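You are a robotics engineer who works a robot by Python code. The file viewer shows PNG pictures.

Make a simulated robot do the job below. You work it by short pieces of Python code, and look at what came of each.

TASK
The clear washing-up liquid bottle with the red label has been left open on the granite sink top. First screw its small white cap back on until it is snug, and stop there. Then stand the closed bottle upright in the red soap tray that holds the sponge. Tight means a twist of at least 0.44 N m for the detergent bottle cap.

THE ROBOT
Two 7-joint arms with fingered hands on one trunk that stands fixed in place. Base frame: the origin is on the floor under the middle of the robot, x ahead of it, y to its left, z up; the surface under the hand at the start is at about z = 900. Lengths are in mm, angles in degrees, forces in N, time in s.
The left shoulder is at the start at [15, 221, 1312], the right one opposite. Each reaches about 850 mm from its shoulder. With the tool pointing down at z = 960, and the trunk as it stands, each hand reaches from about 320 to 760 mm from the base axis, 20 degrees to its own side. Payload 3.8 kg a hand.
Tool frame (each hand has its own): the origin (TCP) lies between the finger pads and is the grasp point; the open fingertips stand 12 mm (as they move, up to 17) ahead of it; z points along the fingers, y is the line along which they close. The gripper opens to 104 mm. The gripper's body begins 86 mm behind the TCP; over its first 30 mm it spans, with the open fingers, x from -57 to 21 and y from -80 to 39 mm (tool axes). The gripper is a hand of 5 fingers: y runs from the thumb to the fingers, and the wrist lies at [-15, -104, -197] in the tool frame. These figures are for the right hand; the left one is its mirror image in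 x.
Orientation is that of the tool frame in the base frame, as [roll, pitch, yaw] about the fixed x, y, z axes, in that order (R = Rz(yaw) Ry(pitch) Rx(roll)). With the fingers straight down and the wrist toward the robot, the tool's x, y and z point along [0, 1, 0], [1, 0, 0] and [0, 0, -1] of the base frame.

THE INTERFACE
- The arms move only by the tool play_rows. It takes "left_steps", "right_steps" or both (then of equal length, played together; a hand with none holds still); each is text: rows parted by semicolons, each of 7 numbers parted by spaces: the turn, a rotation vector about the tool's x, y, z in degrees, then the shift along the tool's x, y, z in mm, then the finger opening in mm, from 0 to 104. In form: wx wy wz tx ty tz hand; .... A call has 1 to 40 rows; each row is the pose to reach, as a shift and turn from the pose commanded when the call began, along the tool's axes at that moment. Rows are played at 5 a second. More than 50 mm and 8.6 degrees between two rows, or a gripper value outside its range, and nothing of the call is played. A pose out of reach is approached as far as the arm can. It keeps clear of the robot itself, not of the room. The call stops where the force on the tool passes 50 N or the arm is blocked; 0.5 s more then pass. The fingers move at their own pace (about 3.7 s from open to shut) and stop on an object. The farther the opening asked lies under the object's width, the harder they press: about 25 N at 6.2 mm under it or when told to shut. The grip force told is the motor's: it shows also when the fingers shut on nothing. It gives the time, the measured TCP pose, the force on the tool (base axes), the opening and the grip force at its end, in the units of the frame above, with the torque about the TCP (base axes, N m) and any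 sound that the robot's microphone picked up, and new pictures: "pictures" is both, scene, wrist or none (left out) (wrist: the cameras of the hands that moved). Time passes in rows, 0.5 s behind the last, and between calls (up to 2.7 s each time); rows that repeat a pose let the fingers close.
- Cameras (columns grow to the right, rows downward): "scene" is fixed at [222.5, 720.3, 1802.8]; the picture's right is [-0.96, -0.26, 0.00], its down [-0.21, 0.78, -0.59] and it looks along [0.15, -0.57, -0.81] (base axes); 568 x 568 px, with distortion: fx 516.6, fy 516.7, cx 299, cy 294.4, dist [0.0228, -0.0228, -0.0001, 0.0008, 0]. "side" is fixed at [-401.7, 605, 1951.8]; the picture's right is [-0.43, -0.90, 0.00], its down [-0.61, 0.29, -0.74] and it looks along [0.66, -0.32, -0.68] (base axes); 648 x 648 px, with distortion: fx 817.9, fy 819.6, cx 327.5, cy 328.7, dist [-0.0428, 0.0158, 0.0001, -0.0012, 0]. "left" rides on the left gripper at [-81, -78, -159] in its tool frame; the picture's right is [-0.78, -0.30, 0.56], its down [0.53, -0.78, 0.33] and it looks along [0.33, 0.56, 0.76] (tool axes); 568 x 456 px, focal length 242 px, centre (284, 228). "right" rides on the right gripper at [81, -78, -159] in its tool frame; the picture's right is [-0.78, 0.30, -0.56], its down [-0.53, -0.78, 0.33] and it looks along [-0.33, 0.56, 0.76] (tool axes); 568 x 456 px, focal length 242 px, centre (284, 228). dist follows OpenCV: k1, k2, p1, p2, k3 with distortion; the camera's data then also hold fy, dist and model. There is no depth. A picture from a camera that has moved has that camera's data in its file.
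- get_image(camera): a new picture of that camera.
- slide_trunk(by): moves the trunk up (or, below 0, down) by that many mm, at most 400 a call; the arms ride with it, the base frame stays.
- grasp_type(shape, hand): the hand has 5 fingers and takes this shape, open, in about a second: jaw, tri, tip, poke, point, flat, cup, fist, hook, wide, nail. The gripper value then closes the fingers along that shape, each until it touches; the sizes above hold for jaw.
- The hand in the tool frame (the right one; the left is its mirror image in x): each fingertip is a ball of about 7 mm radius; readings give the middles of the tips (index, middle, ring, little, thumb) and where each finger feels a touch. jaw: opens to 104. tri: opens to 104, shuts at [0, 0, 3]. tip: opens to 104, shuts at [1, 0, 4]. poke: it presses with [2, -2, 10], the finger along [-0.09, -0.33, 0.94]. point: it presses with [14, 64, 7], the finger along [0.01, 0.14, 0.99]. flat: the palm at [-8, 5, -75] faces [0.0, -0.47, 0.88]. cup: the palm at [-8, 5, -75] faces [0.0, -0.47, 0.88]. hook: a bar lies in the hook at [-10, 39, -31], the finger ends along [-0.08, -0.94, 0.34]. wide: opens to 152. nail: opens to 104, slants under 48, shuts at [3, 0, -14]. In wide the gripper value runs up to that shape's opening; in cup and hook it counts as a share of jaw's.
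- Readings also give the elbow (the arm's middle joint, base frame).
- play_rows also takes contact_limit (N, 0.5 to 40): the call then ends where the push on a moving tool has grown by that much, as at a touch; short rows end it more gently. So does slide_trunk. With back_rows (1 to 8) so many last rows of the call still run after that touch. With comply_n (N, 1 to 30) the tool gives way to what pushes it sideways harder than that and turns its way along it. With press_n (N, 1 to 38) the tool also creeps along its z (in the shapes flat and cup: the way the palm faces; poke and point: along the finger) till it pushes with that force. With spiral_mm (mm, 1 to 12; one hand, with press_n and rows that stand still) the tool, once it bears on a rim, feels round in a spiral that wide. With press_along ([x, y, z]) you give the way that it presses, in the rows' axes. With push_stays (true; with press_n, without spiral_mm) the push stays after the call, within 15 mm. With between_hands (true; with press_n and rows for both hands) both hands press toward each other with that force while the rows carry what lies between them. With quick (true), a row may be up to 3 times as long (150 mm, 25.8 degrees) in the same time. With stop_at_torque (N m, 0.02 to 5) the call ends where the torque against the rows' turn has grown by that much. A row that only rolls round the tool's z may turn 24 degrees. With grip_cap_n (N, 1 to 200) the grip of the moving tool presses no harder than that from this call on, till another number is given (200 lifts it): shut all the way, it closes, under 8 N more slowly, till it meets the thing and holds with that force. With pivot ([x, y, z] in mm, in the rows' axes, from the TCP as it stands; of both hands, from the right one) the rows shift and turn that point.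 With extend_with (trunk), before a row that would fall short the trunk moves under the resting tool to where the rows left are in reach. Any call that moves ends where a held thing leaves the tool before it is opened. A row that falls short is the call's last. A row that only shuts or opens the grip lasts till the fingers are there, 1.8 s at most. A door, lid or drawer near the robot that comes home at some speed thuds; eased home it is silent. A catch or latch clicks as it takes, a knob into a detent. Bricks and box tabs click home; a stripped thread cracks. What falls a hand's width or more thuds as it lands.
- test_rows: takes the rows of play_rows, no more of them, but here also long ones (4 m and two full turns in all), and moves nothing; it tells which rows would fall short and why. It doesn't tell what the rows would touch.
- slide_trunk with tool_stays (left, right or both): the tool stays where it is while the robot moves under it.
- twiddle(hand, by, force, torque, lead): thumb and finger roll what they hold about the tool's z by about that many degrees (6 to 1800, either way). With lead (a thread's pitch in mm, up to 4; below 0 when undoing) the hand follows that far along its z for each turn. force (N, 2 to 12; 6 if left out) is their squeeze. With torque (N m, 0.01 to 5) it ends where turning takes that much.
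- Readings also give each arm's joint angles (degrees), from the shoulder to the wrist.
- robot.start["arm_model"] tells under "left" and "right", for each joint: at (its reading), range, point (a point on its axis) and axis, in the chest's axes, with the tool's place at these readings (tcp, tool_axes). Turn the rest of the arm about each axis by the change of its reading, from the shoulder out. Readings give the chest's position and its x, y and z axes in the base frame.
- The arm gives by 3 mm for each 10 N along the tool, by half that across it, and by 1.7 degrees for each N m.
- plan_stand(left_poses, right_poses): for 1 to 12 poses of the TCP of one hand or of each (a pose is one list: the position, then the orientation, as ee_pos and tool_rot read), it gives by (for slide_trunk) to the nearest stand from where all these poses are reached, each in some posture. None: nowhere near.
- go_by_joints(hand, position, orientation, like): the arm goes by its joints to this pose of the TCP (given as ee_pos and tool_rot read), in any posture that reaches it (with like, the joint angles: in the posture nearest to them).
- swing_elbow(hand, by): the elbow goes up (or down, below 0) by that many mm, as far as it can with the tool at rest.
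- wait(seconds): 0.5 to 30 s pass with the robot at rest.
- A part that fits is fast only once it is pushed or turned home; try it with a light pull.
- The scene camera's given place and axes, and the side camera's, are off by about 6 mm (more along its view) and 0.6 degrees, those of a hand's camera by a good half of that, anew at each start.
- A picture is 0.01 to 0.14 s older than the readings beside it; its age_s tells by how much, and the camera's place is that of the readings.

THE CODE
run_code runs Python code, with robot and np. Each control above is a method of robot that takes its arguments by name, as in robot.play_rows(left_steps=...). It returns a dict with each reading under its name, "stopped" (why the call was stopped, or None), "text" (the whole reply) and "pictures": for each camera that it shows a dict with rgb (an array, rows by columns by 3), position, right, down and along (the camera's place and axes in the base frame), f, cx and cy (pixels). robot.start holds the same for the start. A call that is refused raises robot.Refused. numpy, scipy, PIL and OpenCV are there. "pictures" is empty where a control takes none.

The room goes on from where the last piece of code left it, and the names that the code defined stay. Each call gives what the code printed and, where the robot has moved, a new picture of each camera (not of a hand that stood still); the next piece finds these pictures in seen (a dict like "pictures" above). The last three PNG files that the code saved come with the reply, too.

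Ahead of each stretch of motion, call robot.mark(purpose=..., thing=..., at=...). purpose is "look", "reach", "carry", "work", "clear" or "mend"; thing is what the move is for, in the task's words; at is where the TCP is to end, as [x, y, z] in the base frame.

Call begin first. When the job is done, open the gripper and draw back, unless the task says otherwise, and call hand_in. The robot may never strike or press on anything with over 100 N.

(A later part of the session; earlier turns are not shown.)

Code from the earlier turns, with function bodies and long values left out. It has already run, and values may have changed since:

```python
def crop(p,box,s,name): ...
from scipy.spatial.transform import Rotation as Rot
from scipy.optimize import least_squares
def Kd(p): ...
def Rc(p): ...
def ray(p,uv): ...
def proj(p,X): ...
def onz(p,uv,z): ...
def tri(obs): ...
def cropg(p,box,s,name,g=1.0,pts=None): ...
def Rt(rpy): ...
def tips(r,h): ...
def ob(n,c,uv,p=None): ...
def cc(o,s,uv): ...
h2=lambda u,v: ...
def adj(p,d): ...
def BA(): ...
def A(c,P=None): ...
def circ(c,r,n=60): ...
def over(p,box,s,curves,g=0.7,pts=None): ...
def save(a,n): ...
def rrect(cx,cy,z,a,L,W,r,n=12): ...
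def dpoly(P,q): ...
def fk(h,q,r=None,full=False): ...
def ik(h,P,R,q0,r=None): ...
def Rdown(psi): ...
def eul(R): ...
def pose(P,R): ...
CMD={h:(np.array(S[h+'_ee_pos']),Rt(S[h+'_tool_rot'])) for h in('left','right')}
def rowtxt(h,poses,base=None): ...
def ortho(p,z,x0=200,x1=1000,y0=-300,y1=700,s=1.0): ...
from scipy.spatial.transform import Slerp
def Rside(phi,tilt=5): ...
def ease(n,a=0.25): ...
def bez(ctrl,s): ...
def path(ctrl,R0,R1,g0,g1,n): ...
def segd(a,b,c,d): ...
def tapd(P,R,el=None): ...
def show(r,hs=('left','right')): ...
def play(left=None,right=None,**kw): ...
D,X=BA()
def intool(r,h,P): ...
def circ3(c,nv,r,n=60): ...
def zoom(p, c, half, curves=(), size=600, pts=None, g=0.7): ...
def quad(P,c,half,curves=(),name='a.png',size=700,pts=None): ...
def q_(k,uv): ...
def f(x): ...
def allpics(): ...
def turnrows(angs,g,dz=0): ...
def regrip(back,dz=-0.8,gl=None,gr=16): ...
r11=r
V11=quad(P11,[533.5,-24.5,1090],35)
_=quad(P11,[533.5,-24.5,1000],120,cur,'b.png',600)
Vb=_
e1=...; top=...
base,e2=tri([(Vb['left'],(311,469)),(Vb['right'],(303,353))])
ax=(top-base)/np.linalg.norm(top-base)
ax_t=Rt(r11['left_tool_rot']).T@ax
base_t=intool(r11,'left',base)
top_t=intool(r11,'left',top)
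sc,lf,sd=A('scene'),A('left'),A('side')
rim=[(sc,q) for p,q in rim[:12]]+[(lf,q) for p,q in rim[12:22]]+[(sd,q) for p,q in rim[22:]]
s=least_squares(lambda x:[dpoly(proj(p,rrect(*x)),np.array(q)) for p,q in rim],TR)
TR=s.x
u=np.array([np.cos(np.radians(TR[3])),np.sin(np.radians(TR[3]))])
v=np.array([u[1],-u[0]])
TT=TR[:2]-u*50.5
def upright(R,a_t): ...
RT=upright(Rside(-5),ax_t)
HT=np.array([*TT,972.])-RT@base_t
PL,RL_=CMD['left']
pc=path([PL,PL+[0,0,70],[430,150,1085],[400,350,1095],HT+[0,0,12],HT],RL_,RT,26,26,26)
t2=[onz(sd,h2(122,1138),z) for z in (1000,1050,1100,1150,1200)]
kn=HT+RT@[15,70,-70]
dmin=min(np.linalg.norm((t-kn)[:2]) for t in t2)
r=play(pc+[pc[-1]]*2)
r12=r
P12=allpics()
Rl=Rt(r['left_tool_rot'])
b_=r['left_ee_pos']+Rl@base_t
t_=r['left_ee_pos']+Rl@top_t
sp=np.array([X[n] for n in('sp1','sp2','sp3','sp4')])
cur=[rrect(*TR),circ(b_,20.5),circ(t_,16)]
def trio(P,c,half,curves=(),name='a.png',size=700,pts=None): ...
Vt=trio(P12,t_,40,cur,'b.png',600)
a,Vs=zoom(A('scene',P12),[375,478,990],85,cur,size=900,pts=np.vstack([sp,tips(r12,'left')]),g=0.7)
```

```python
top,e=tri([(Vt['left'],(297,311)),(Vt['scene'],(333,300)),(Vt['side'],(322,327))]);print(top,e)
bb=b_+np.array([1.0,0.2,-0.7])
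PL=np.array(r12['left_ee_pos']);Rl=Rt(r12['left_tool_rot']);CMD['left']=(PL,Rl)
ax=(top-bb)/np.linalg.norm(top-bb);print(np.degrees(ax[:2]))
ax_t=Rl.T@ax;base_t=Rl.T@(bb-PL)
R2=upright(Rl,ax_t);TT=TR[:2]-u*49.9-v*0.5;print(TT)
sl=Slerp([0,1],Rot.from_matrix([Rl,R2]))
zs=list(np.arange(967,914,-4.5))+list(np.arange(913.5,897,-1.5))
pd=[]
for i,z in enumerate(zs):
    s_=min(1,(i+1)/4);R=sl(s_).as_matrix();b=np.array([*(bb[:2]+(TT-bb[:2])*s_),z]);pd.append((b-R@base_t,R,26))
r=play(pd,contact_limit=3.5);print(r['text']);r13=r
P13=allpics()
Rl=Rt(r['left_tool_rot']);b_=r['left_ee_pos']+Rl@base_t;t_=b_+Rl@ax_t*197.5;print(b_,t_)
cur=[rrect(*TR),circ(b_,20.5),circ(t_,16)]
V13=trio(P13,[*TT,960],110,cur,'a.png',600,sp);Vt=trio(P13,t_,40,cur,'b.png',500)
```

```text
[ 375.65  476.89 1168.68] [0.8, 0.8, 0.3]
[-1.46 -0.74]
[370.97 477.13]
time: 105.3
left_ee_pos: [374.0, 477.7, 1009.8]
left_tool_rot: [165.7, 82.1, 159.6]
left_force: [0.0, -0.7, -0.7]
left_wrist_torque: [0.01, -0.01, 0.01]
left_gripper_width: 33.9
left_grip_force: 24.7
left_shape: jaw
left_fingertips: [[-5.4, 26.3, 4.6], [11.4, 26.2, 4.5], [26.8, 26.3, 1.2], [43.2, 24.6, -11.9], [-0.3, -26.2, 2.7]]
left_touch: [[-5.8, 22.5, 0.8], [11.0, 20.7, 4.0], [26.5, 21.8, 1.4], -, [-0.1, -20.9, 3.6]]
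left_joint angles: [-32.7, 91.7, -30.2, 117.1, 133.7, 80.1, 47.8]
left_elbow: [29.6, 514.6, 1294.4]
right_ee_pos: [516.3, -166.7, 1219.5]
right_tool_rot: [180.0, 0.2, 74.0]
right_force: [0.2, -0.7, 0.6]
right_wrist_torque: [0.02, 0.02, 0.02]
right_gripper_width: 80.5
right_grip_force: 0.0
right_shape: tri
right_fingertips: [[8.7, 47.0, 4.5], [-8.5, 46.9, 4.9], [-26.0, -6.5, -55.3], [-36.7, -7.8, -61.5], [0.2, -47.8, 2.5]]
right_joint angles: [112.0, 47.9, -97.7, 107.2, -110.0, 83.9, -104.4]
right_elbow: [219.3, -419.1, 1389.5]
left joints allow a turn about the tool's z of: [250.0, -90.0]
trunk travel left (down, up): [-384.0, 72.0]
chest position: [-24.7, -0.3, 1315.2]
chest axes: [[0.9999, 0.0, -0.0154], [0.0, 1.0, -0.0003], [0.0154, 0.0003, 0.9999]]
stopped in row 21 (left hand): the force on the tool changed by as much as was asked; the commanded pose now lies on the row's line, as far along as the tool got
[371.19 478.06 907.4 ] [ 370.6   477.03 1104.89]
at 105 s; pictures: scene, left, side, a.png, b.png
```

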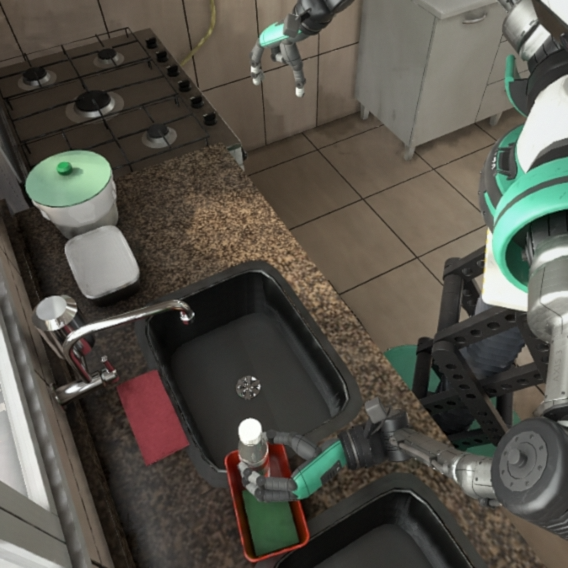

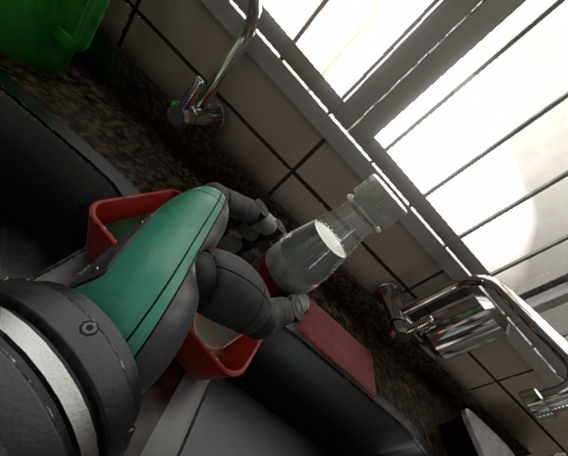

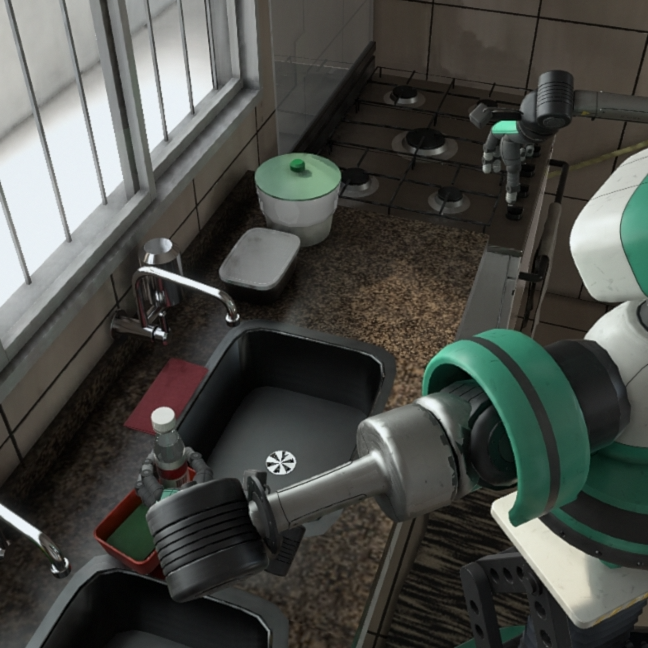

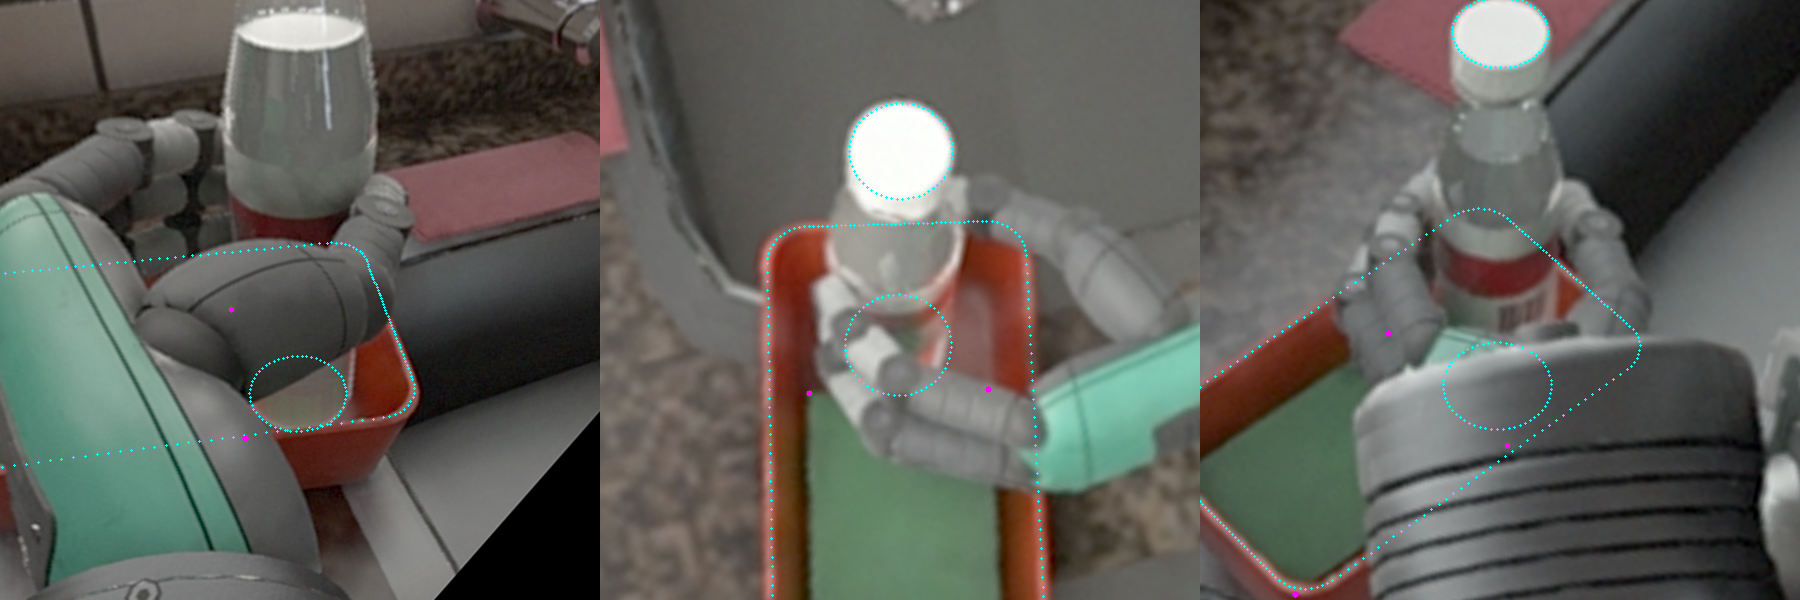

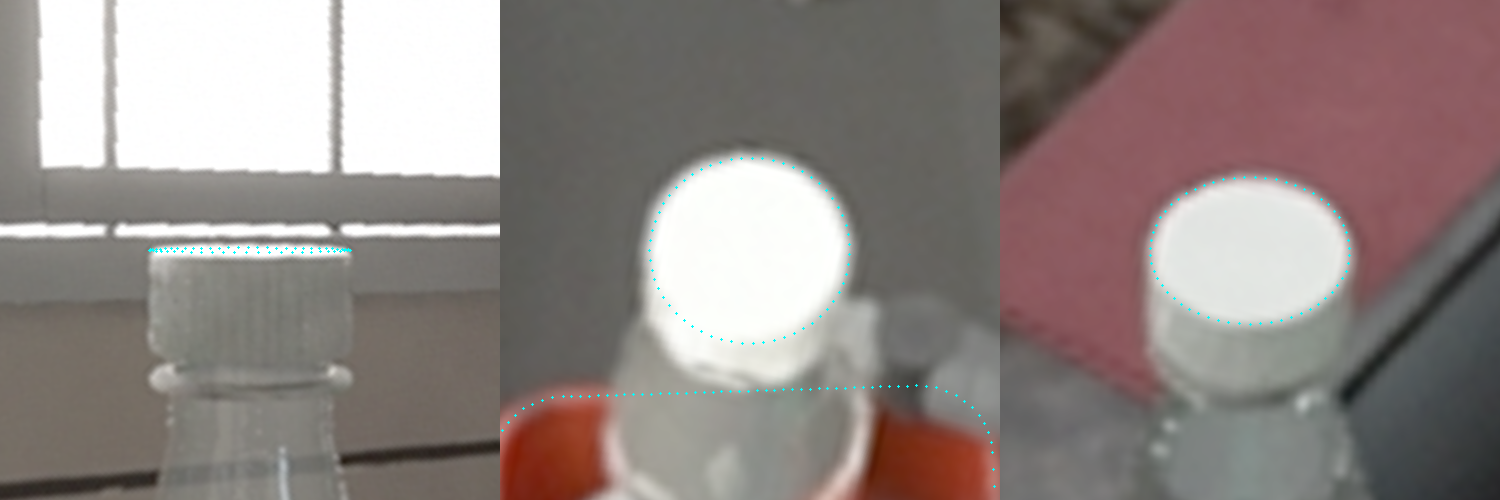

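```python
PL,RL_=CMD['left'];zt=RL_[:,2]
E=PL-zt*105+[0,0,75]
po=[(PL,RL_,g) for g in (42,50,78)]+path([PL,PL-zt*70+[0,0,5],E-[0,0,45],E],RL_,RL_,78,96,11)
robot.mark(purpose='clear',thing='closed bottle in the red soap tray',at=[float(a) for a in E])
r=play(po);print(r['text'])
P14=allpics()
cur=[rrect(*TR),circ([*t_[:2],906],20.5),circ([*t_[:2],1012],22),circ(t_,16)]
V14=trio(P14,[*TT,995],135,cur,'a.png',600,sp);V14=trio(P14,[*TT,995],135,(),'b.png',600)
```

```text
time: 109.5
left_ee_pos: [269.4, 489.3, 1097.6]
left_tool_rot: [165.7, 82.1, 159.6]
left_force: [-0.4, -0.2, -0.2]
left_wrist_torque: [-0.02, 0.02, -0.02]
left_gripper_width: 95.8
left_grip_force: 0.0
left_shape: jaw
left_fingertips: [[-6.5, 55.1, 4.4], [11.0, 55.2, 4.0], [26.3, 55.5, -0.1], [41.2, 54.1, -16.9], [0.3, -56.1, 3.3]]
left_joint angles: [-28.5, 122.7, -58.3, 137.4, 136.8, 100.5, 72.1]
left_elbow: [96.8, 480.1, 1429.1]
right_ee_pos: [516.0, -167.0, 1219.4]
right_tool_rot: [180.0, 0.2, 74.0]
right_force: [-0.4, -0.1, 0.5]
right_wrist_torque: [-0.01, -0.01, -0.01]
right_gripper_width: 80.5
right_grip_force: 0.1
right_shape: tri
right_fingertips: [[8.7, 47.0, 4.5], [-8.5, 46.9, 4.9], [-26.0, -6.5, -55.3], [-36.7, -7.8, -61.5], [0.2, -47.8, 2.5]]
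right_joint angles: [111.9, 47.9, -97.7, 107.2, -110.0, 83.8, -104.3]
right_elbow: [219.3, -419.1, 1389.5]
left joints allow a turn about the tool's z of: [270.0, -20.0]
trunk travel left (down, up): [-384.0, 72.0]
chest position: [-25.1, -0.7, 1315.5]
chest axes: [[0.9999, 0.0001, -0.015], [-0.0001, 1.0, 0.0001], [0.015, -0.0001, 0.9999]]
at 110 s; pictures: scene, left, side, a.png, b.png
```

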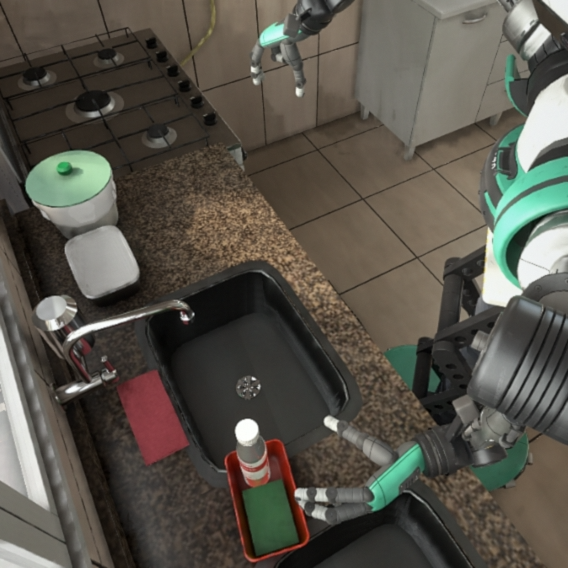

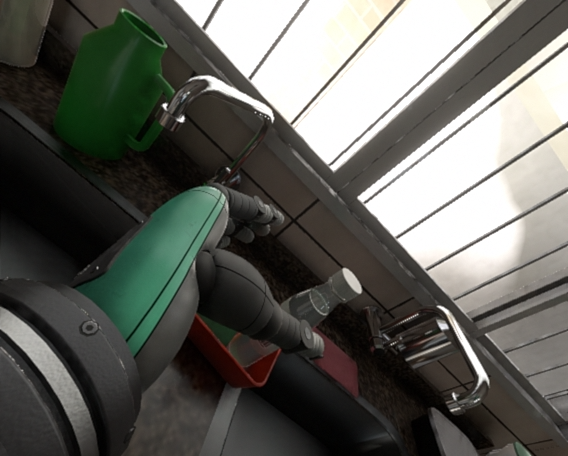

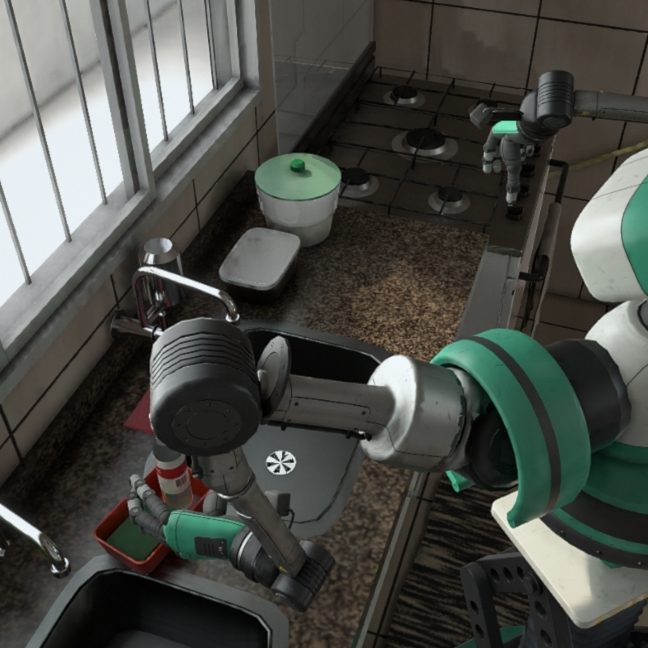

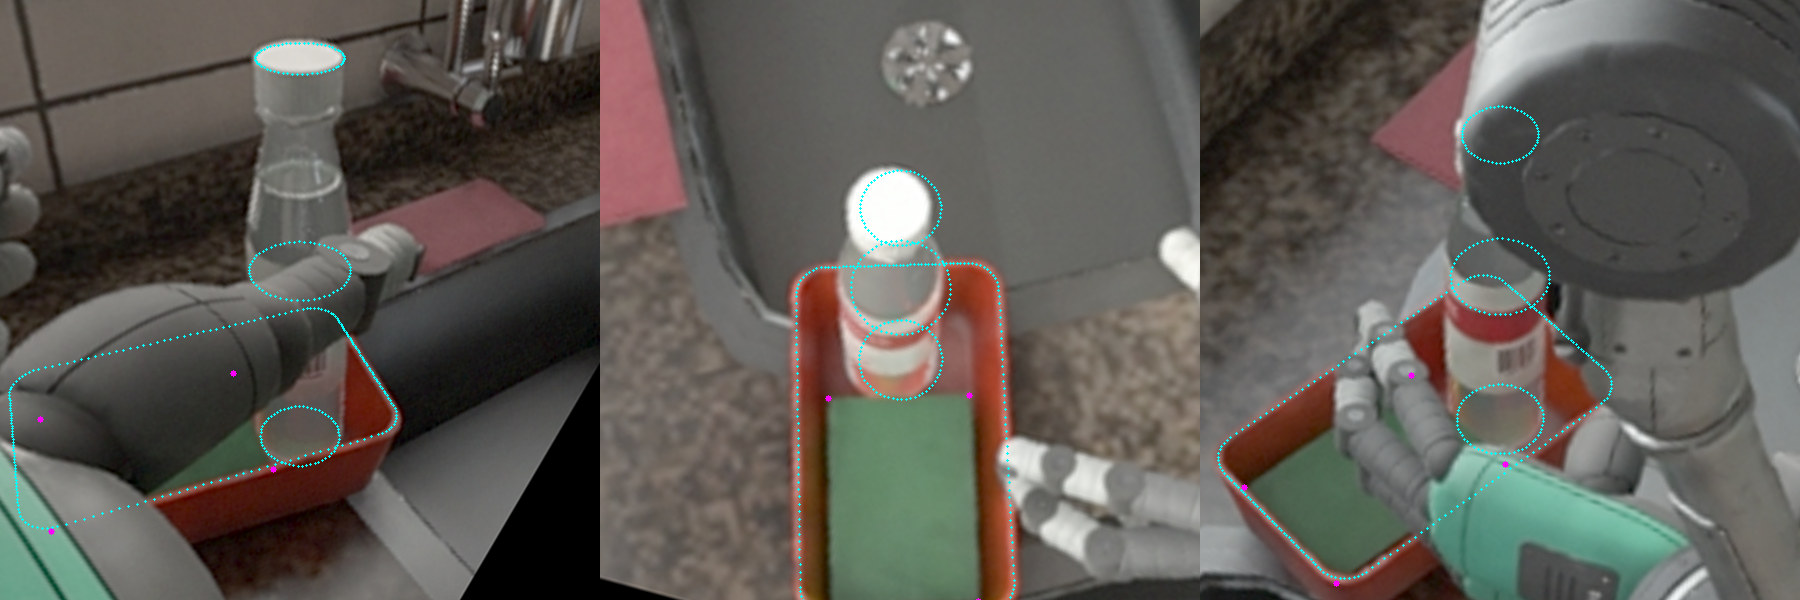

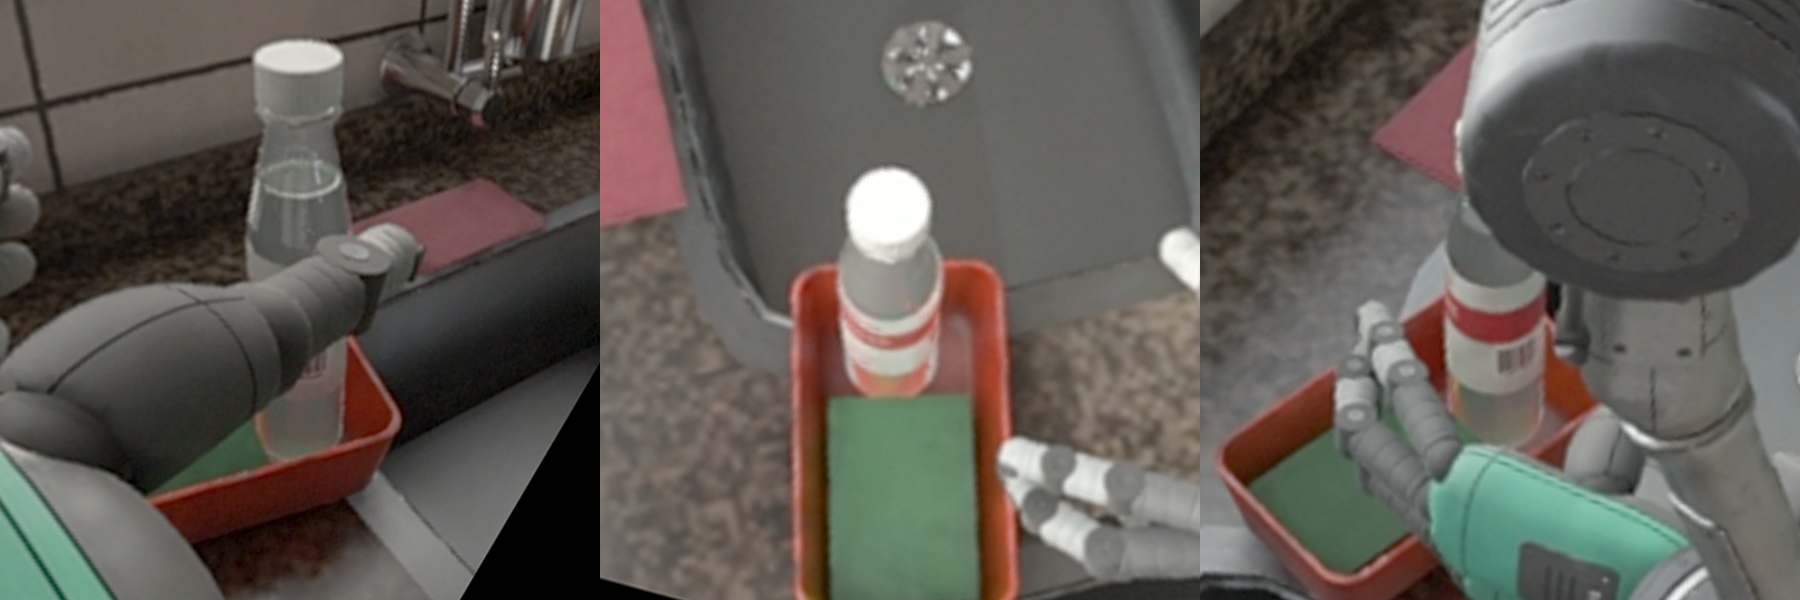

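Request:
hand_in()

```text
Handed in.
```

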